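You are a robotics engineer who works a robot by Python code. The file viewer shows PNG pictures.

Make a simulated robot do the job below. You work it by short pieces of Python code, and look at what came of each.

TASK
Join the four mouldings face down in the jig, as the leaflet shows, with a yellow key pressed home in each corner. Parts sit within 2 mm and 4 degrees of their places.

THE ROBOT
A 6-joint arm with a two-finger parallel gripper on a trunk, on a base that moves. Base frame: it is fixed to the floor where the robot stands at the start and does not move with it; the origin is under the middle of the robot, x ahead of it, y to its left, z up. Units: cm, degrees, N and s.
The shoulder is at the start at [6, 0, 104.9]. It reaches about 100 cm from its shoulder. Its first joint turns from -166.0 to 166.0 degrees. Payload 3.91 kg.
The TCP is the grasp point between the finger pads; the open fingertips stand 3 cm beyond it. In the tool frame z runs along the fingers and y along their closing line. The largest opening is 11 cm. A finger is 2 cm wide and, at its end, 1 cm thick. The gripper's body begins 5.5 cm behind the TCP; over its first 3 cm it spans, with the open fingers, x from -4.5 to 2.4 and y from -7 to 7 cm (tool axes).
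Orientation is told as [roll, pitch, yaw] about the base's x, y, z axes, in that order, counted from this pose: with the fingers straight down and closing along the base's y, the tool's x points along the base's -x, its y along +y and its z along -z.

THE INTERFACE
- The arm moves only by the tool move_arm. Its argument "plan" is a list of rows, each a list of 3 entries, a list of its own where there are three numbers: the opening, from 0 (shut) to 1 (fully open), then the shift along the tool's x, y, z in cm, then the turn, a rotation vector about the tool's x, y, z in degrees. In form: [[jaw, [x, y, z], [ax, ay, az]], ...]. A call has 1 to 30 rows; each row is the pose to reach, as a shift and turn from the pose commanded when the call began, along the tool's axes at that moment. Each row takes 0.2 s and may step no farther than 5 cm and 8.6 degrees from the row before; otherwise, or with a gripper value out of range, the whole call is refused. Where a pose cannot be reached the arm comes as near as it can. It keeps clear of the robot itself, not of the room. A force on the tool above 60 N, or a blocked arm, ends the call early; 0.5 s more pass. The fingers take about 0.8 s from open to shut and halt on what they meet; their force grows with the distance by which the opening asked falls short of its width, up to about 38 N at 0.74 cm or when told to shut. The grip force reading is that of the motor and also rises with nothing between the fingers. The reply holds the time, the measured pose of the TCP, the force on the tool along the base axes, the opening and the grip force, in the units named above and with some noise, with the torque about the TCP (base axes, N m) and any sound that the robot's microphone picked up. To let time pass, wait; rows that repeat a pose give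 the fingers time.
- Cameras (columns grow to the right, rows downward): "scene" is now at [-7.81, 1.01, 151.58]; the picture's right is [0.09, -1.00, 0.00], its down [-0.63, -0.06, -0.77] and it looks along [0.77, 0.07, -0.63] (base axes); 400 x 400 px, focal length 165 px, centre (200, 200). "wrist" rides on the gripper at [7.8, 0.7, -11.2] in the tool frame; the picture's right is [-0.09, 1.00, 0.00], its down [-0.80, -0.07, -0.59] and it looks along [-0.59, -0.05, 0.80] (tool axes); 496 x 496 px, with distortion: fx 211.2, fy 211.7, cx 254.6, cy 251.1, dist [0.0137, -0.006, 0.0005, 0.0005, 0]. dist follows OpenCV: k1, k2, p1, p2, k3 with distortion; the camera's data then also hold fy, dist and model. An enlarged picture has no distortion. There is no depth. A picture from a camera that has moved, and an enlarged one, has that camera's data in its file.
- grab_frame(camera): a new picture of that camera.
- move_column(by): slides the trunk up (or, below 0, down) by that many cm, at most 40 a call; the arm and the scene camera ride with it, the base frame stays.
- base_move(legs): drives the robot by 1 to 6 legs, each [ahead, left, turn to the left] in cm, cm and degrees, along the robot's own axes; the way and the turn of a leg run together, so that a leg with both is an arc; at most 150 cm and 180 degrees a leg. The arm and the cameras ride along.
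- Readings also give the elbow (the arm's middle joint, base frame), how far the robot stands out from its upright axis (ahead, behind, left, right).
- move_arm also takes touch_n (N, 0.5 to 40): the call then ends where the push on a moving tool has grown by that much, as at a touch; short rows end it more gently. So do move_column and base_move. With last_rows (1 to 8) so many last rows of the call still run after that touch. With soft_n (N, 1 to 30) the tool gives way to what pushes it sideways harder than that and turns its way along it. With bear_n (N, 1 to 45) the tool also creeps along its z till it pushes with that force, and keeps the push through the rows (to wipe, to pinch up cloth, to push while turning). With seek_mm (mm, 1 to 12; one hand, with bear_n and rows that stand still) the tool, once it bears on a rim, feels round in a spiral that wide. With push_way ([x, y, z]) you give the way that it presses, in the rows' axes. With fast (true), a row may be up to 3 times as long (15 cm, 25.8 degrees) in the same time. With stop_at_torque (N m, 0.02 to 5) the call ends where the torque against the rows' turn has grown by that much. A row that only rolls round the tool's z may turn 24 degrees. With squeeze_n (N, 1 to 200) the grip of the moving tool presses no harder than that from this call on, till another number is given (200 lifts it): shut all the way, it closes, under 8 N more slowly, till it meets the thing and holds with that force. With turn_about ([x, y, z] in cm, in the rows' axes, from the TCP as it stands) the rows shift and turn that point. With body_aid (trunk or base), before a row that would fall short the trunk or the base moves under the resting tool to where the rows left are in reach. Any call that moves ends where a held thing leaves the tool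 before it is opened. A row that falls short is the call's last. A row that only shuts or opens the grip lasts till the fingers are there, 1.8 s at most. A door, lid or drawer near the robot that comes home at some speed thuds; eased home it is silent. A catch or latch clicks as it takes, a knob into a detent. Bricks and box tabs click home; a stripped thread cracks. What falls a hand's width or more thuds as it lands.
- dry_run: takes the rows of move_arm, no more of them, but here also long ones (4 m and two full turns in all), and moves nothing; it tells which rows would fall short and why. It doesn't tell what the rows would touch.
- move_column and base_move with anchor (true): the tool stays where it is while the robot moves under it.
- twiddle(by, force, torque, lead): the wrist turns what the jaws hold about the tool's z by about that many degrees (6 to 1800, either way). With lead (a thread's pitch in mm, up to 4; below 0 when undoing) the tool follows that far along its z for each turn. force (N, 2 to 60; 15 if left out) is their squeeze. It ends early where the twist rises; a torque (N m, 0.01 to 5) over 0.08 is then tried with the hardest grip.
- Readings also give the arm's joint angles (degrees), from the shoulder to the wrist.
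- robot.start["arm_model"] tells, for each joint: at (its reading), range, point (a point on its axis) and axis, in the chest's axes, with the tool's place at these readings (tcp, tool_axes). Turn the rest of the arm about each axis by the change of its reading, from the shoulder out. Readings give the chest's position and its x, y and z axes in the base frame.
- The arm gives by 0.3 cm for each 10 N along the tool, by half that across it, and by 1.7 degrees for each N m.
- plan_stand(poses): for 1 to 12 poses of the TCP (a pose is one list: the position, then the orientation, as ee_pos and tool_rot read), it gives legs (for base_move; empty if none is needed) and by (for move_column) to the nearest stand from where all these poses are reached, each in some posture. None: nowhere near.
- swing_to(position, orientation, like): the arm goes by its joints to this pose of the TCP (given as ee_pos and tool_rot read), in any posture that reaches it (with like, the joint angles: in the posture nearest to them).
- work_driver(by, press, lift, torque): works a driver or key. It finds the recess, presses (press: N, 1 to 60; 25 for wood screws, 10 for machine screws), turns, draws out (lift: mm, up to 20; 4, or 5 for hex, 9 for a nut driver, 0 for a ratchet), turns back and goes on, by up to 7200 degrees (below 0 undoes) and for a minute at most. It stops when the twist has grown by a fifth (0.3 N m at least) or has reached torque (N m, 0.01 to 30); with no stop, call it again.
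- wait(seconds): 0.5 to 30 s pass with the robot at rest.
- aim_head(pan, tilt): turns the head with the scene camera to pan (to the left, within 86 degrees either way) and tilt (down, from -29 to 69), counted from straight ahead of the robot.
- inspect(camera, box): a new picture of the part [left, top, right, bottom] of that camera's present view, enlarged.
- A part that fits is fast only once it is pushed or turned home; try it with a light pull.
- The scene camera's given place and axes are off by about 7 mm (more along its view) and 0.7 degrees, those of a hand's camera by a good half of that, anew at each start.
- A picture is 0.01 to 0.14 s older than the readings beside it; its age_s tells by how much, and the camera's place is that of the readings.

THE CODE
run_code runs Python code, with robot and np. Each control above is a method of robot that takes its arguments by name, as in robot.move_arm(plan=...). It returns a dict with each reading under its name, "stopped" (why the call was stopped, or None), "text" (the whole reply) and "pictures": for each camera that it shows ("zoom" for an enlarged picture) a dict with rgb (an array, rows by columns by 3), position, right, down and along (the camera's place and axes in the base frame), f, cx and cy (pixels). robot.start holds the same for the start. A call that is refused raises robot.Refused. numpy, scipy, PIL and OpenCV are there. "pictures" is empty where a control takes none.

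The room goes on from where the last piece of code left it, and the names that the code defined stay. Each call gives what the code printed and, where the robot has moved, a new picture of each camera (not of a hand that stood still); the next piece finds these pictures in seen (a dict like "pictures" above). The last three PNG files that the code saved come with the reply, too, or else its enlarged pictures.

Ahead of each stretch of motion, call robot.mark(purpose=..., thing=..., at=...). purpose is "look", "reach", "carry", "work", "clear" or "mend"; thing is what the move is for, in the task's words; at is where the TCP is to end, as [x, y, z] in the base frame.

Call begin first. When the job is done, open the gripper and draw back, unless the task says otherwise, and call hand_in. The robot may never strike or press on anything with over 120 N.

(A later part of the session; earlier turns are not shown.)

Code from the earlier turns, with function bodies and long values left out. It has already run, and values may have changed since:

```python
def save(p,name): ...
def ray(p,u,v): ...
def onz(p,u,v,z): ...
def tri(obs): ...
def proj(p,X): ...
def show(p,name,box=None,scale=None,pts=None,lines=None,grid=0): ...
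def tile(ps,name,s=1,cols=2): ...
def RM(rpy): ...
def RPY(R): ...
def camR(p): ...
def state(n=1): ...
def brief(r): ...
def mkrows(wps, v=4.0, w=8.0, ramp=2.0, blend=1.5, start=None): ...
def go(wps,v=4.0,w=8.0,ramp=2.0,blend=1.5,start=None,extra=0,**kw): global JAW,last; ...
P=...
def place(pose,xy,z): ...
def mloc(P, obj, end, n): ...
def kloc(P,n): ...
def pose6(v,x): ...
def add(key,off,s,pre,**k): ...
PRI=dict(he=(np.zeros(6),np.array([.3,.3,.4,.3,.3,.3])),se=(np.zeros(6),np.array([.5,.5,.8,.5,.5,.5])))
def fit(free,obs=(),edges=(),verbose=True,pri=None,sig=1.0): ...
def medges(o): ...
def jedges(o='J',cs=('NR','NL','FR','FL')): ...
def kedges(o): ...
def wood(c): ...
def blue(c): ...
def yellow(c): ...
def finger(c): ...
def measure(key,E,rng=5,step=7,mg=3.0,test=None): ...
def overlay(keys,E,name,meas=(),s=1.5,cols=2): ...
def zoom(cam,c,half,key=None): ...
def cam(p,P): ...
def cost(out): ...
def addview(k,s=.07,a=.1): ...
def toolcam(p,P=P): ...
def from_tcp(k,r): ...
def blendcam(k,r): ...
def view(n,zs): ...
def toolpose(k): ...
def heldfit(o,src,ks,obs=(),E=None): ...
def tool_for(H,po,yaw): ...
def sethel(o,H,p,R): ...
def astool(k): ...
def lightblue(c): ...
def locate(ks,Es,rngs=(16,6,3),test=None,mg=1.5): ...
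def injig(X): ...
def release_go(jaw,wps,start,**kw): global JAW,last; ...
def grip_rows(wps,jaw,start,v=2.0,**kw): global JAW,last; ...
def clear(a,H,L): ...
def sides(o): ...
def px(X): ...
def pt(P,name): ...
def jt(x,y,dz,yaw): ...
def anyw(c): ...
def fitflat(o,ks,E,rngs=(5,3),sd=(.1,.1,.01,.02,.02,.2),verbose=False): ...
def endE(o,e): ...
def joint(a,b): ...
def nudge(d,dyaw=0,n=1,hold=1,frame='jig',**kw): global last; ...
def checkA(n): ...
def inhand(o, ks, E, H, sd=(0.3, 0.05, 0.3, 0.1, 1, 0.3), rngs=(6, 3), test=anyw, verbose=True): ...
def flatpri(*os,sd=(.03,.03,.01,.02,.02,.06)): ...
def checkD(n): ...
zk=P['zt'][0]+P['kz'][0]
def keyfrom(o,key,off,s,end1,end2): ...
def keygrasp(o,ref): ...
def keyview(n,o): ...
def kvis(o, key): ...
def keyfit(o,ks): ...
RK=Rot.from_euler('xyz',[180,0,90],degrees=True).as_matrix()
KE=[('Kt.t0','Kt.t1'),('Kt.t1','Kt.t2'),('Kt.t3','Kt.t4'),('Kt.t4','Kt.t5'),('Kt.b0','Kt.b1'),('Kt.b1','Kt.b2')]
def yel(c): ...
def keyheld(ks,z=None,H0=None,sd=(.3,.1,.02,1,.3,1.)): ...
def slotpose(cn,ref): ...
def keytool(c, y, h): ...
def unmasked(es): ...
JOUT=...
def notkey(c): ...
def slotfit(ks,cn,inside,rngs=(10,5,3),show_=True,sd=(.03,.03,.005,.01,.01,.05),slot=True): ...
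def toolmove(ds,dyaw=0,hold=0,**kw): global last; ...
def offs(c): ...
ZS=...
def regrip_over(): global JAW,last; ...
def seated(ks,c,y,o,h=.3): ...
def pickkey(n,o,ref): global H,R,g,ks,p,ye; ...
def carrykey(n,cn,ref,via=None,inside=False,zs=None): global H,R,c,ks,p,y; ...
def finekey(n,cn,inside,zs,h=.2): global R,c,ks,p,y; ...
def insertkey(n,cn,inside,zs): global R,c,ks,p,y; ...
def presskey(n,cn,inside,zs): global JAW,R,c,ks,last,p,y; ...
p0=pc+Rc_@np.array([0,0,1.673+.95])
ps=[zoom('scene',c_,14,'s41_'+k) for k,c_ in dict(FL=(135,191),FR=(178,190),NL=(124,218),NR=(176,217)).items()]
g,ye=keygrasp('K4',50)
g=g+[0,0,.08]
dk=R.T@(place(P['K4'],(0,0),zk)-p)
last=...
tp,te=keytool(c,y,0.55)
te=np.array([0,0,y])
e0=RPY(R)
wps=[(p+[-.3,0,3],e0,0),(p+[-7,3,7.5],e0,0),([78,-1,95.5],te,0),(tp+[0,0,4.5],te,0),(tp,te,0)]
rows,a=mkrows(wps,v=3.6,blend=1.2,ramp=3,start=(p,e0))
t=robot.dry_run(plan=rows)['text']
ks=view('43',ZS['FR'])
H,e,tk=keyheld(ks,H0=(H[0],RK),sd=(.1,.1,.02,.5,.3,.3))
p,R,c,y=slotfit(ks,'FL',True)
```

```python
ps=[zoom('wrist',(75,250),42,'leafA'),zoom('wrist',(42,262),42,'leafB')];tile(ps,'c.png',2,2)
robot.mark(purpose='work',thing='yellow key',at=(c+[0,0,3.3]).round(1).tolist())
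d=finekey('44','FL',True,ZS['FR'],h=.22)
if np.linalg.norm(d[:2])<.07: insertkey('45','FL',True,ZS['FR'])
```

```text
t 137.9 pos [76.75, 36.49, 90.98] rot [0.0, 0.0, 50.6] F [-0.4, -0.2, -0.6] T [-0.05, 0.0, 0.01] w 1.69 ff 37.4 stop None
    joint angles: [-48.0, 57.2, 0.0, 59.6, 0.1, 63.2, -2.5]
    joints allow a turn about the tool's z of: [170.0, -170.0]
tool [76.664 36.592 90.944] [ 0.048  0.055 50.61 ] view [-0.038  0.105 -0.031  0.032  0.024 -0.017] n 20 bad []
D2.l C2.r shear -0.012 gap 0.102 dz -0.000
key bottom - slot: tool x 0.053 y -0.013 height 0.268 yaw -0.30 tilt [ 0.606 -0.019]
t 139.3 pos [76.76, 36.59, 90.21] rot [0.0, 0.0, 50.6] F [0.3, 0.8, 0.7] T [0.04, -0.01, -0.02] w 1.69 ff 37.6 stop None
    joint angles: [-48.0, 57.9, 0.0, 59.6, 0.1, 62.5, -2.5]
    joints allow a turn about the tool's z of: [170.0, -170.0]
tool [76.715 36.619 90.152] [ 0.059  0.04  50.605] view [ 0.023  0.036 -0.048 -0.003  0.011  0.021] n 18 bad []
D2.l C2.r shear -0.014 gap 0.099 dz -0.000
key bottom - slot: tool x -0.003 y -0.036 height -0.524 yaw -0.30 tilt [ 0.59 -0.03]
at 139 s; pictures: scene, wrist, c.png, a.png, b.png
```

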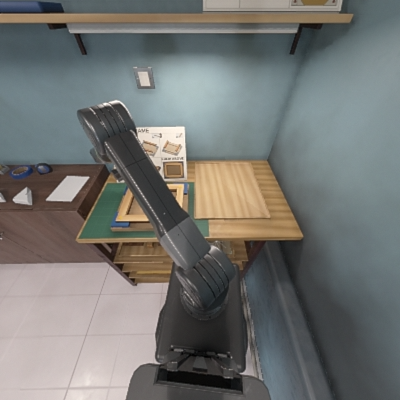

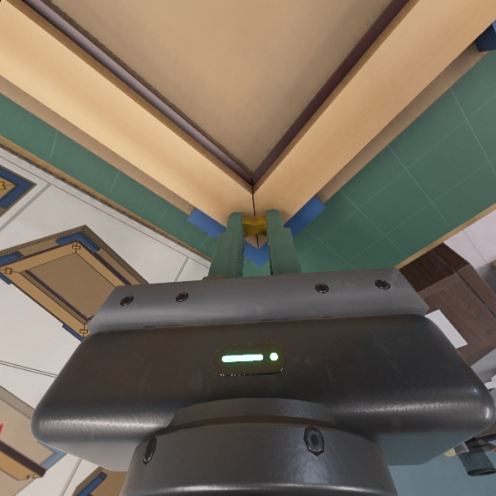

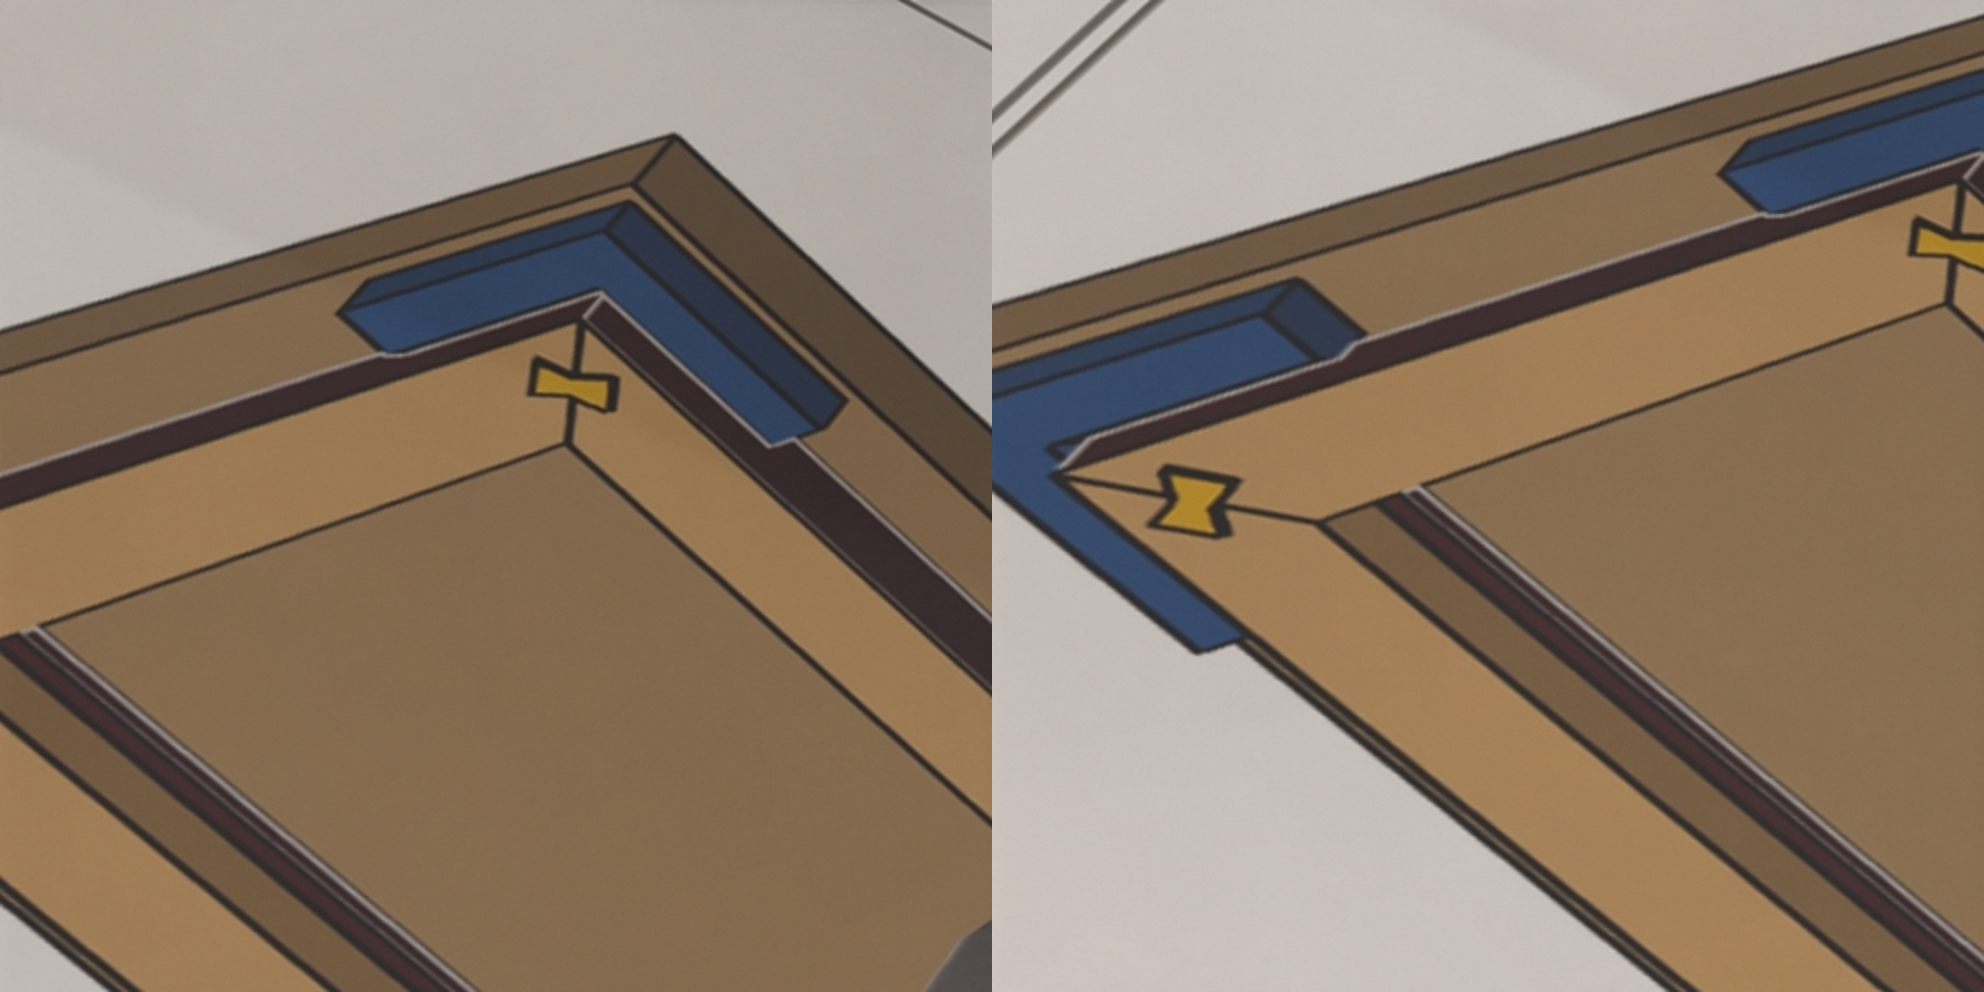

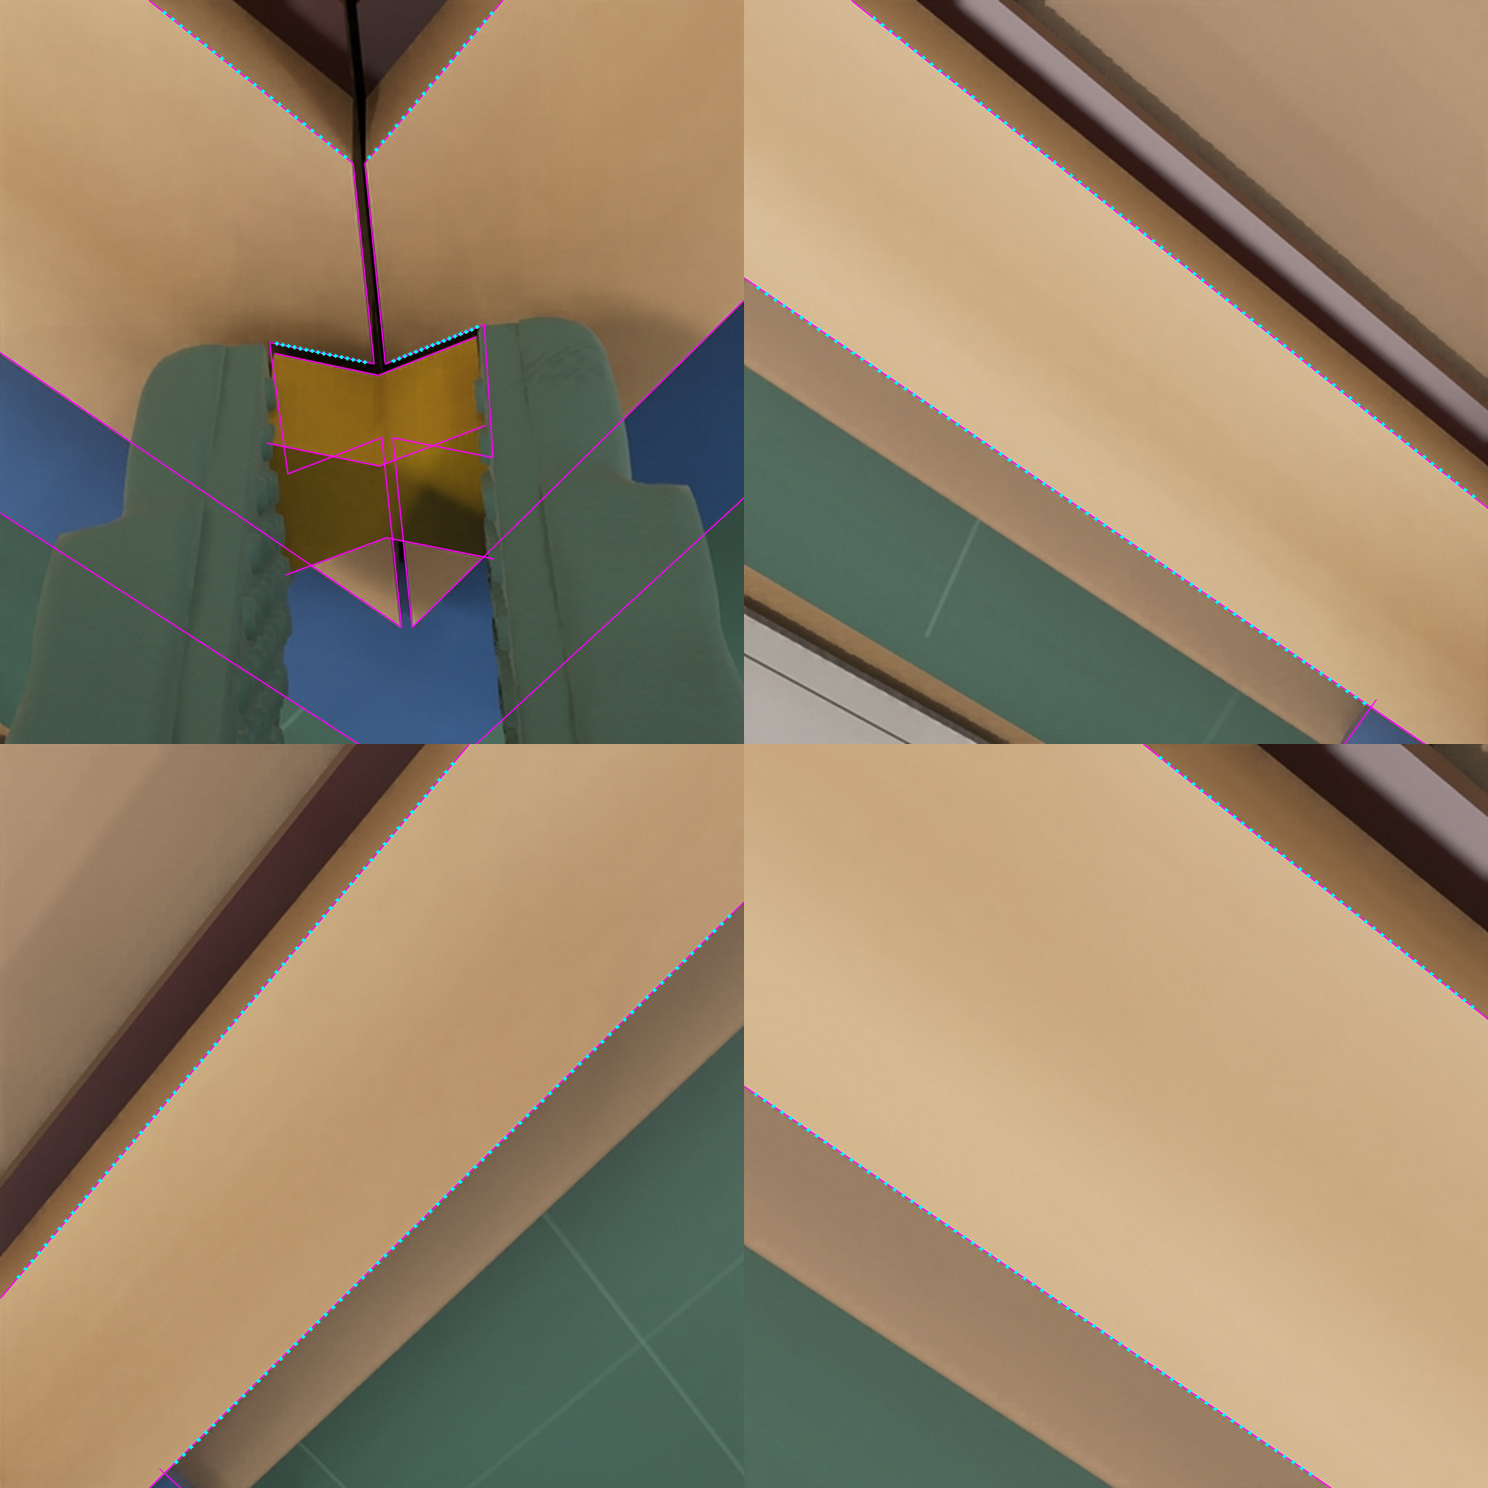

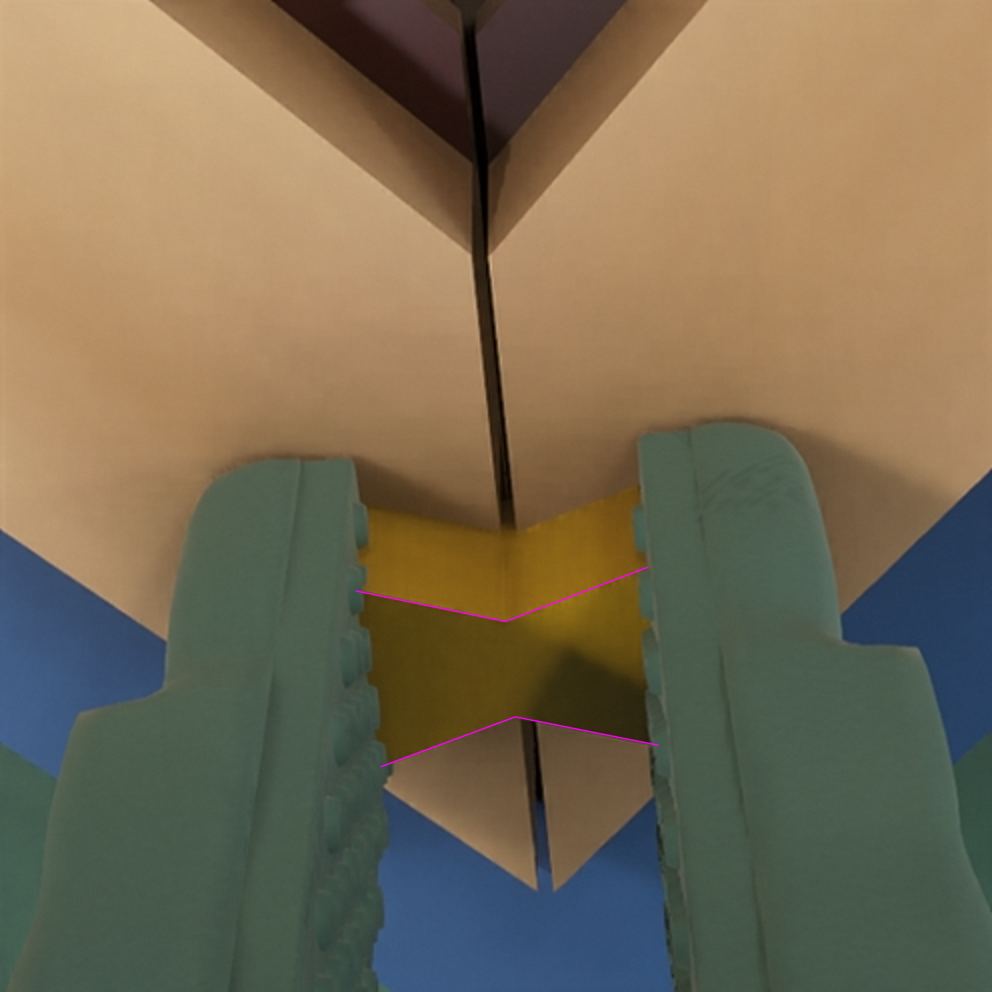

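```python
presskey('46','FL',True,ZS['FR'])
overlay(ks[:1],[],'b.png',cols=1)
```

```text
t 141.3 pos [76.74, 36.55, 91.39] rot [0.1, 0.5, 50.6] F [0.4, 0.1, -0.4] T [-0.02, 0.01, 0.01] w 0.0 ff 29.2 stop None
    joint angles: [-48.0, 57.1, 0.0, 59.1, 0.1, 64.0, -2.5]
    joints allow a turn about the tool's z of: [170.0, -170.0]
tool [76.757 36.649 91.379] [ 0.163  0.378 50.622] view [ 0.052  0.072 -0.019  0.061 -0.002  0.031] n 20 bad []
D2.l C2.r shear -0.012 gap 0.100 dz 0.001
key bottom - slot: tool x -0.031 y -0.042 height 0.702 yaw -0.28 tilt [ 0.928 -0.134]
h 1.5047320386246383
t 143.6 pos [76.8, 36.52, 90.37] rot [-0.1, -0.2, 50.6] F [-1.1, -2.0, 24.2] T [-0.11, 0.11, -0.03] w 0.0 ff 29.7 stop None
    mean force: [-1.08, -2.33, 24.18]
    joint angles: [-48.0, 58.2, 0.0, 59.2, 0.0, 62.5, -2.5]
    joints allow a turn about the tool's z of: [170.0, -170.0]
    heard: snap
tool [76.745 36.629 90.247] [-0.061 -0.145 50.63 ] view [ 0.014  0.105 -0.107  0.017  0.022 -0.004] n 18 bad []
D2.l C2.r shear -0.003 gap 0.096 dz -0.000
key bottom - slot: tool x -0.045 y -0.056 height -0.429 yaw -0.27 tilt [0.405 0.09 ]
tips above wood 0.3734259969767777
at 144 s; pictures: scene, wrist, a.png, b.png
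```

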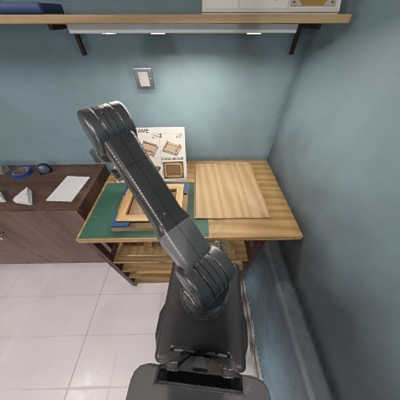

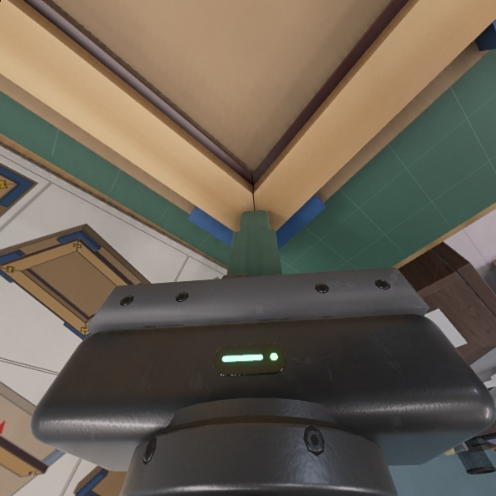

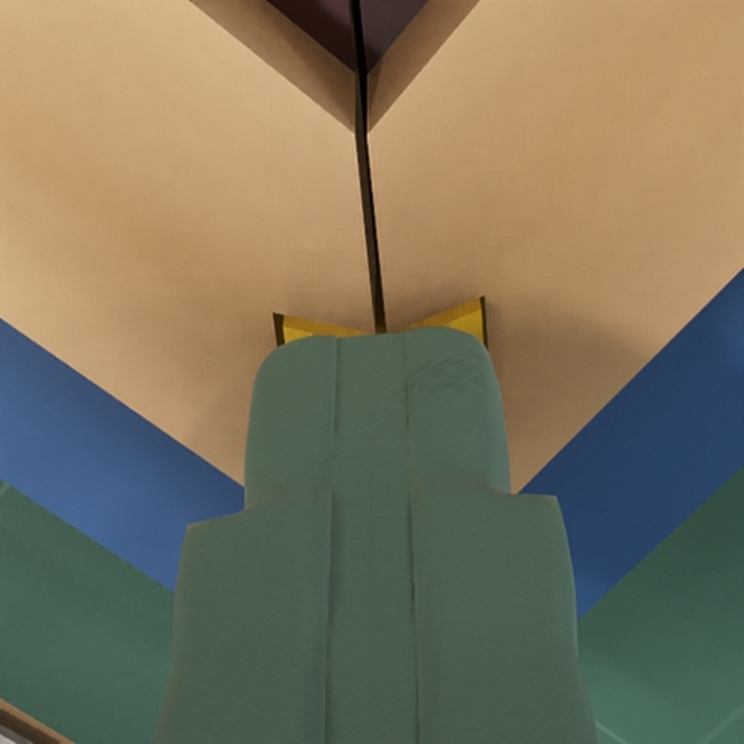

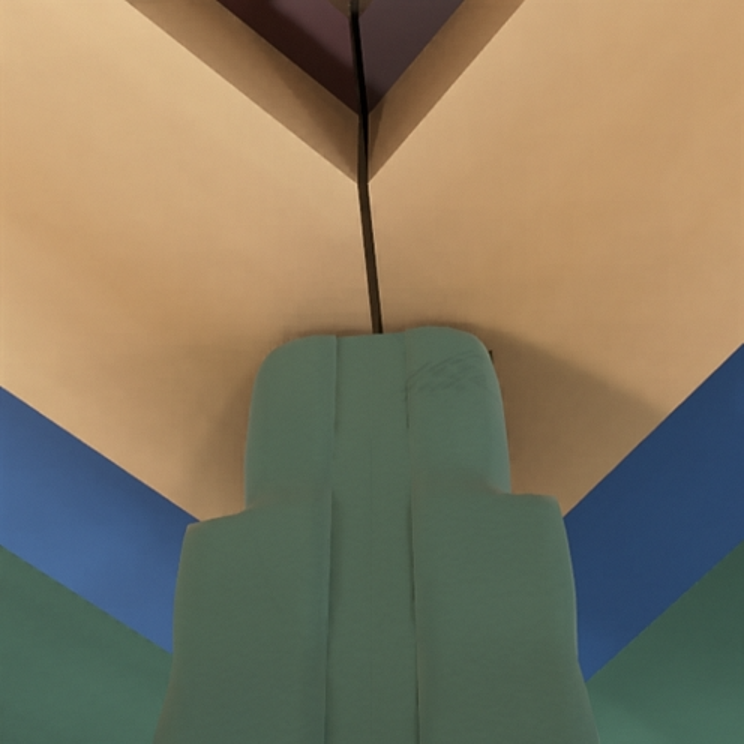

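```python
pc,Rc_=toolpose('w46_K');e0=RPY(Rc_)-[0,.3,0];p0=pc+Rc_@np.array([0,0,1.505+.95])
robot.mark(purpose='clear',thing='frame',at=[69,22.5,113])
go([(p+[0,0,5],[0,0,e0[2]],0),([69,22.5,113],[0,0,6],1.0)],v=3.0,w=6,blend=1.1,start=(p0,e0))
W=dict(robot.grab_frame(camera='wrist')['pictures']['wrist'])
ks=view('47',[(cn,px(slotpose(cn,0)[0]),42) for cn in ('NR','NL','FR','FL')])
overlay(ks,[],'a.png')
objs=['A2','B2','C2','D2'];pr=flatpri(*objs,sd=(.1,.1,.05,.1,.3,.2));PRI['vw47']=(np.zeros(6),np.array([.1]*3+[.1]*3))
for j,rg in enumerate((8,4,3)):
    e=sum([measure(k,sum([sides(o)[:2] for o in objs],[]),rng=rg,mg=1.5,test=anyw)+measure(k,JOUT,rng=rg,mg=1.5,test=lightblue) for k in ks],[])
    fit(['vw47']+(objs if j else []),(),e,verbose=False,pri=pr)
for o in objs: print(o,injig(P[o]),P[o][3:]-[0,0,P['J'][2]])
for k,cn in zip(ks,('NR','NL','FR','FL')):
    c,y=slotpose(cn,0);seated([k],c,y,'K'+cn,h=.13)
```

```text
t 146.7 pos [68.79, 22.49, 113.17] rot [-0.2, -0.2, 6.2] F [-0.6, -0.1, 0.0] T [-0.01, 0.02, 0.02] w 10.98 ff 0.0 stop None
    joint angles: [-43.9, 25.6, 0.0, 76.0, -0.2, 78.3, 37.7]
    joints allow a turn about the tool's z of: [130.0, -210.0]
A2.l B2.r shear 0.016 gap 0.084 dz -0.000
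D2.r B2.l shear 0.013 gap 0.010 dz 0.000
A2.r C2.l shear 0.008 gap 0.010 dz -0.000
D2.l C2.r shear -0.003 gap 0.096 dz -0.000
A2 [  0.017 -15.004   2.373] [-0.006  0.11  89.784]
B2 [-12.033   0.052   2.405] [-0.004  0.038  0.018]
C2 [12.042 -0.042  2.373] [  -0.005    0.115 -180.049]
D2 [-0.022 15.041  2.375] [  0.003   0.105 -90.007]
A2.l B2.r shear 0.025 gap 0.050 dz -0.037
KNR proud [0.012 0.001 0.13 ] [0.096 0.022 0.703] 6
D2.r B2.l shear 0.018 gap 0.003 dz -0.032
KNL proud [-0.003 -0.002  0.138] [ 0.095 -0.001 -0.023] 6
A2.r C2.l shear 0.004 gap 0.007 dz 0.002
KFR proud [0.004 0.007 0.132] [-0.032  0.006 -0.082] 6
D2.l C2.r shear -0.003 gap 0.110 dz 0.002
KFL proud [-0.02   0.024  0.146] [-0.024  0.006  0.075] 6
at 147 s; pictures: scene, wrist, a.png
```

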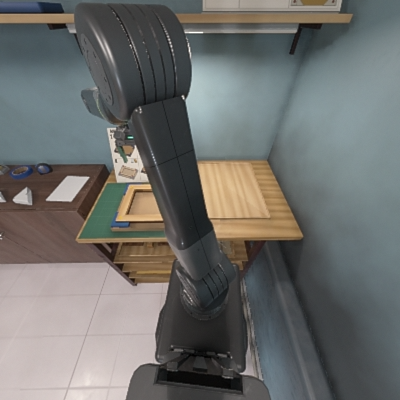

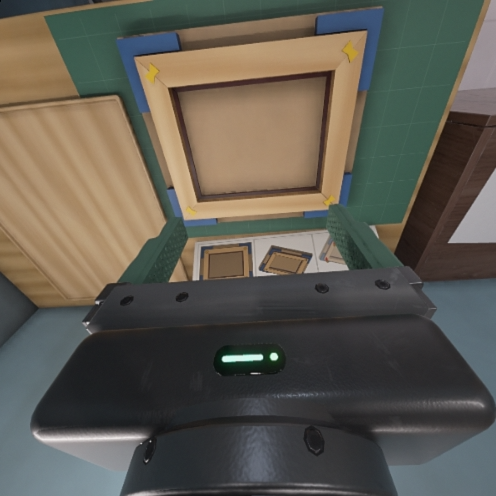

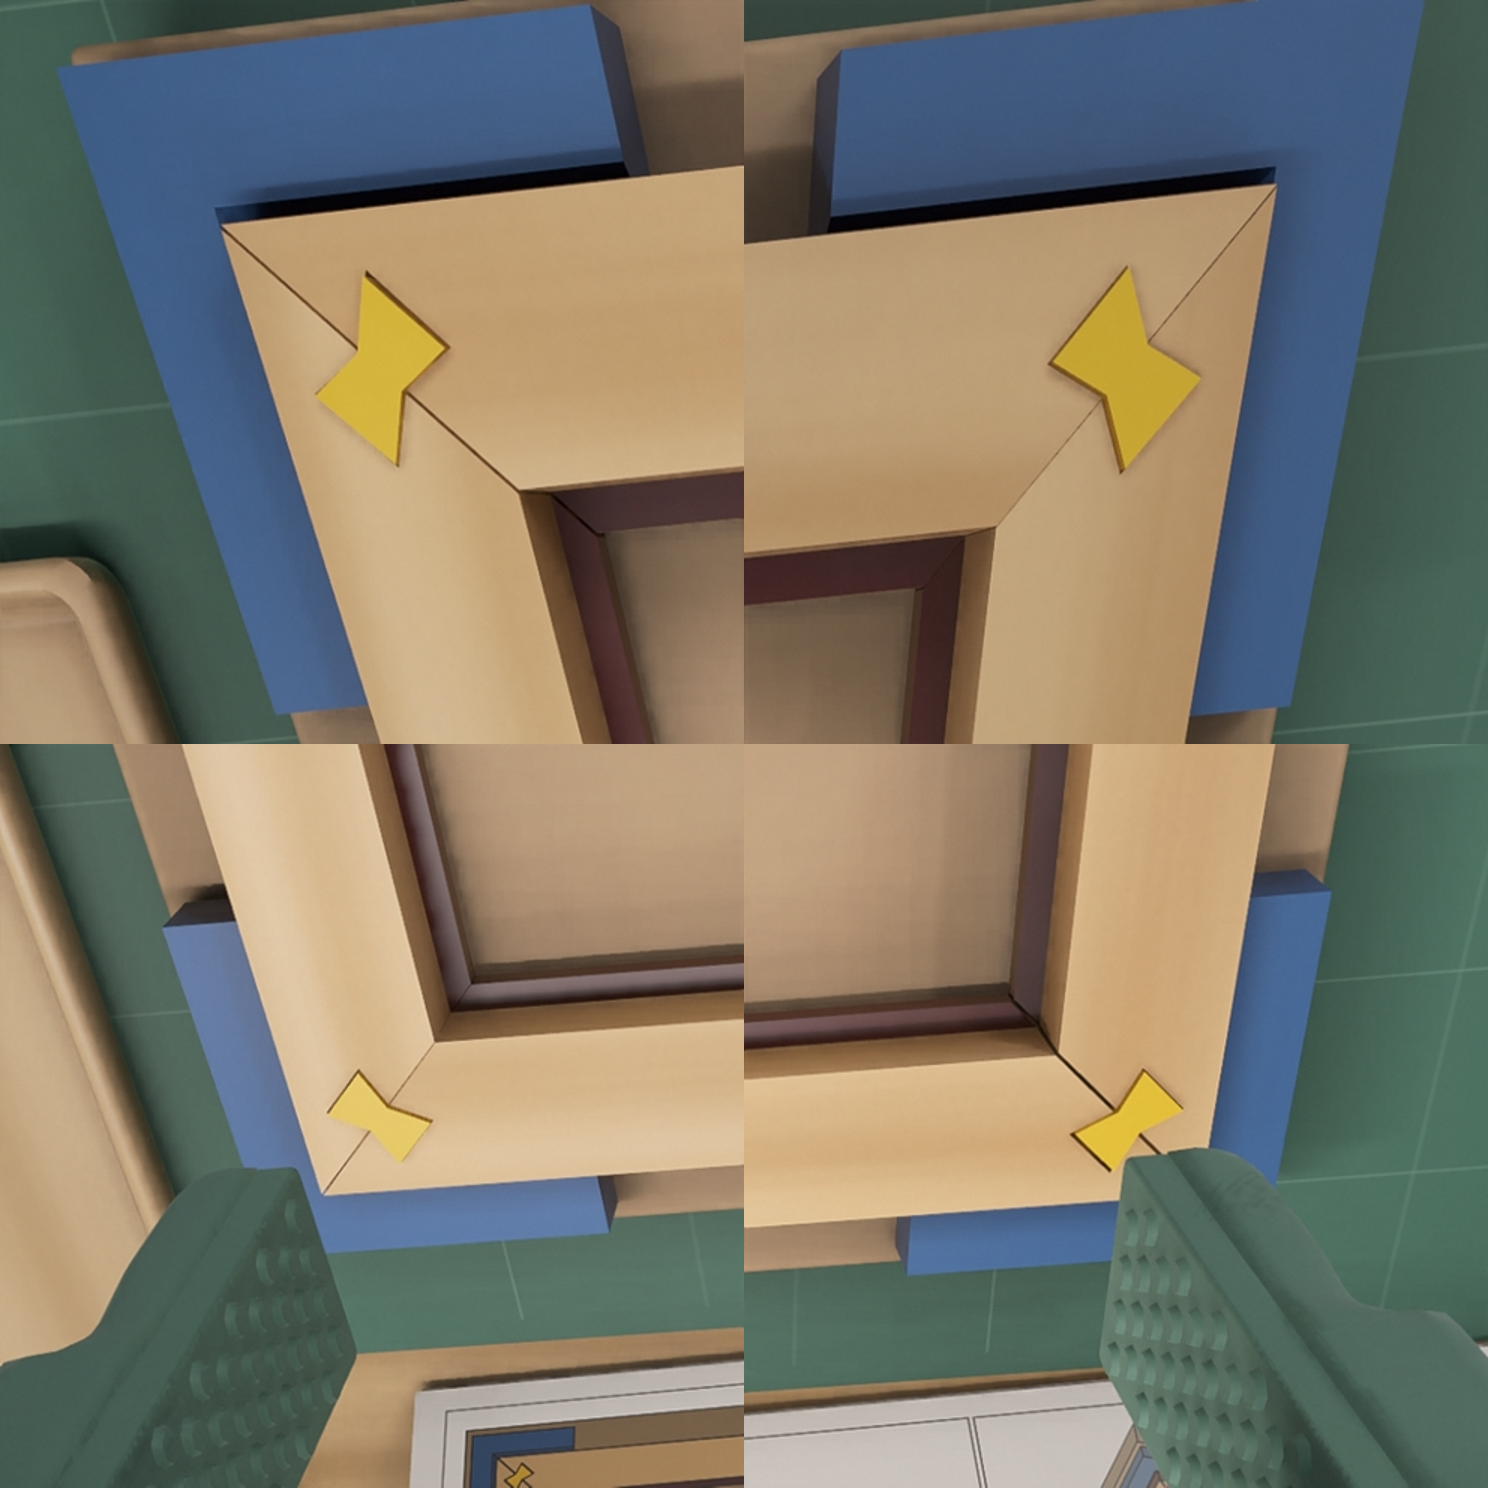

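Request:
hand_in()

```text
Handed in.
```

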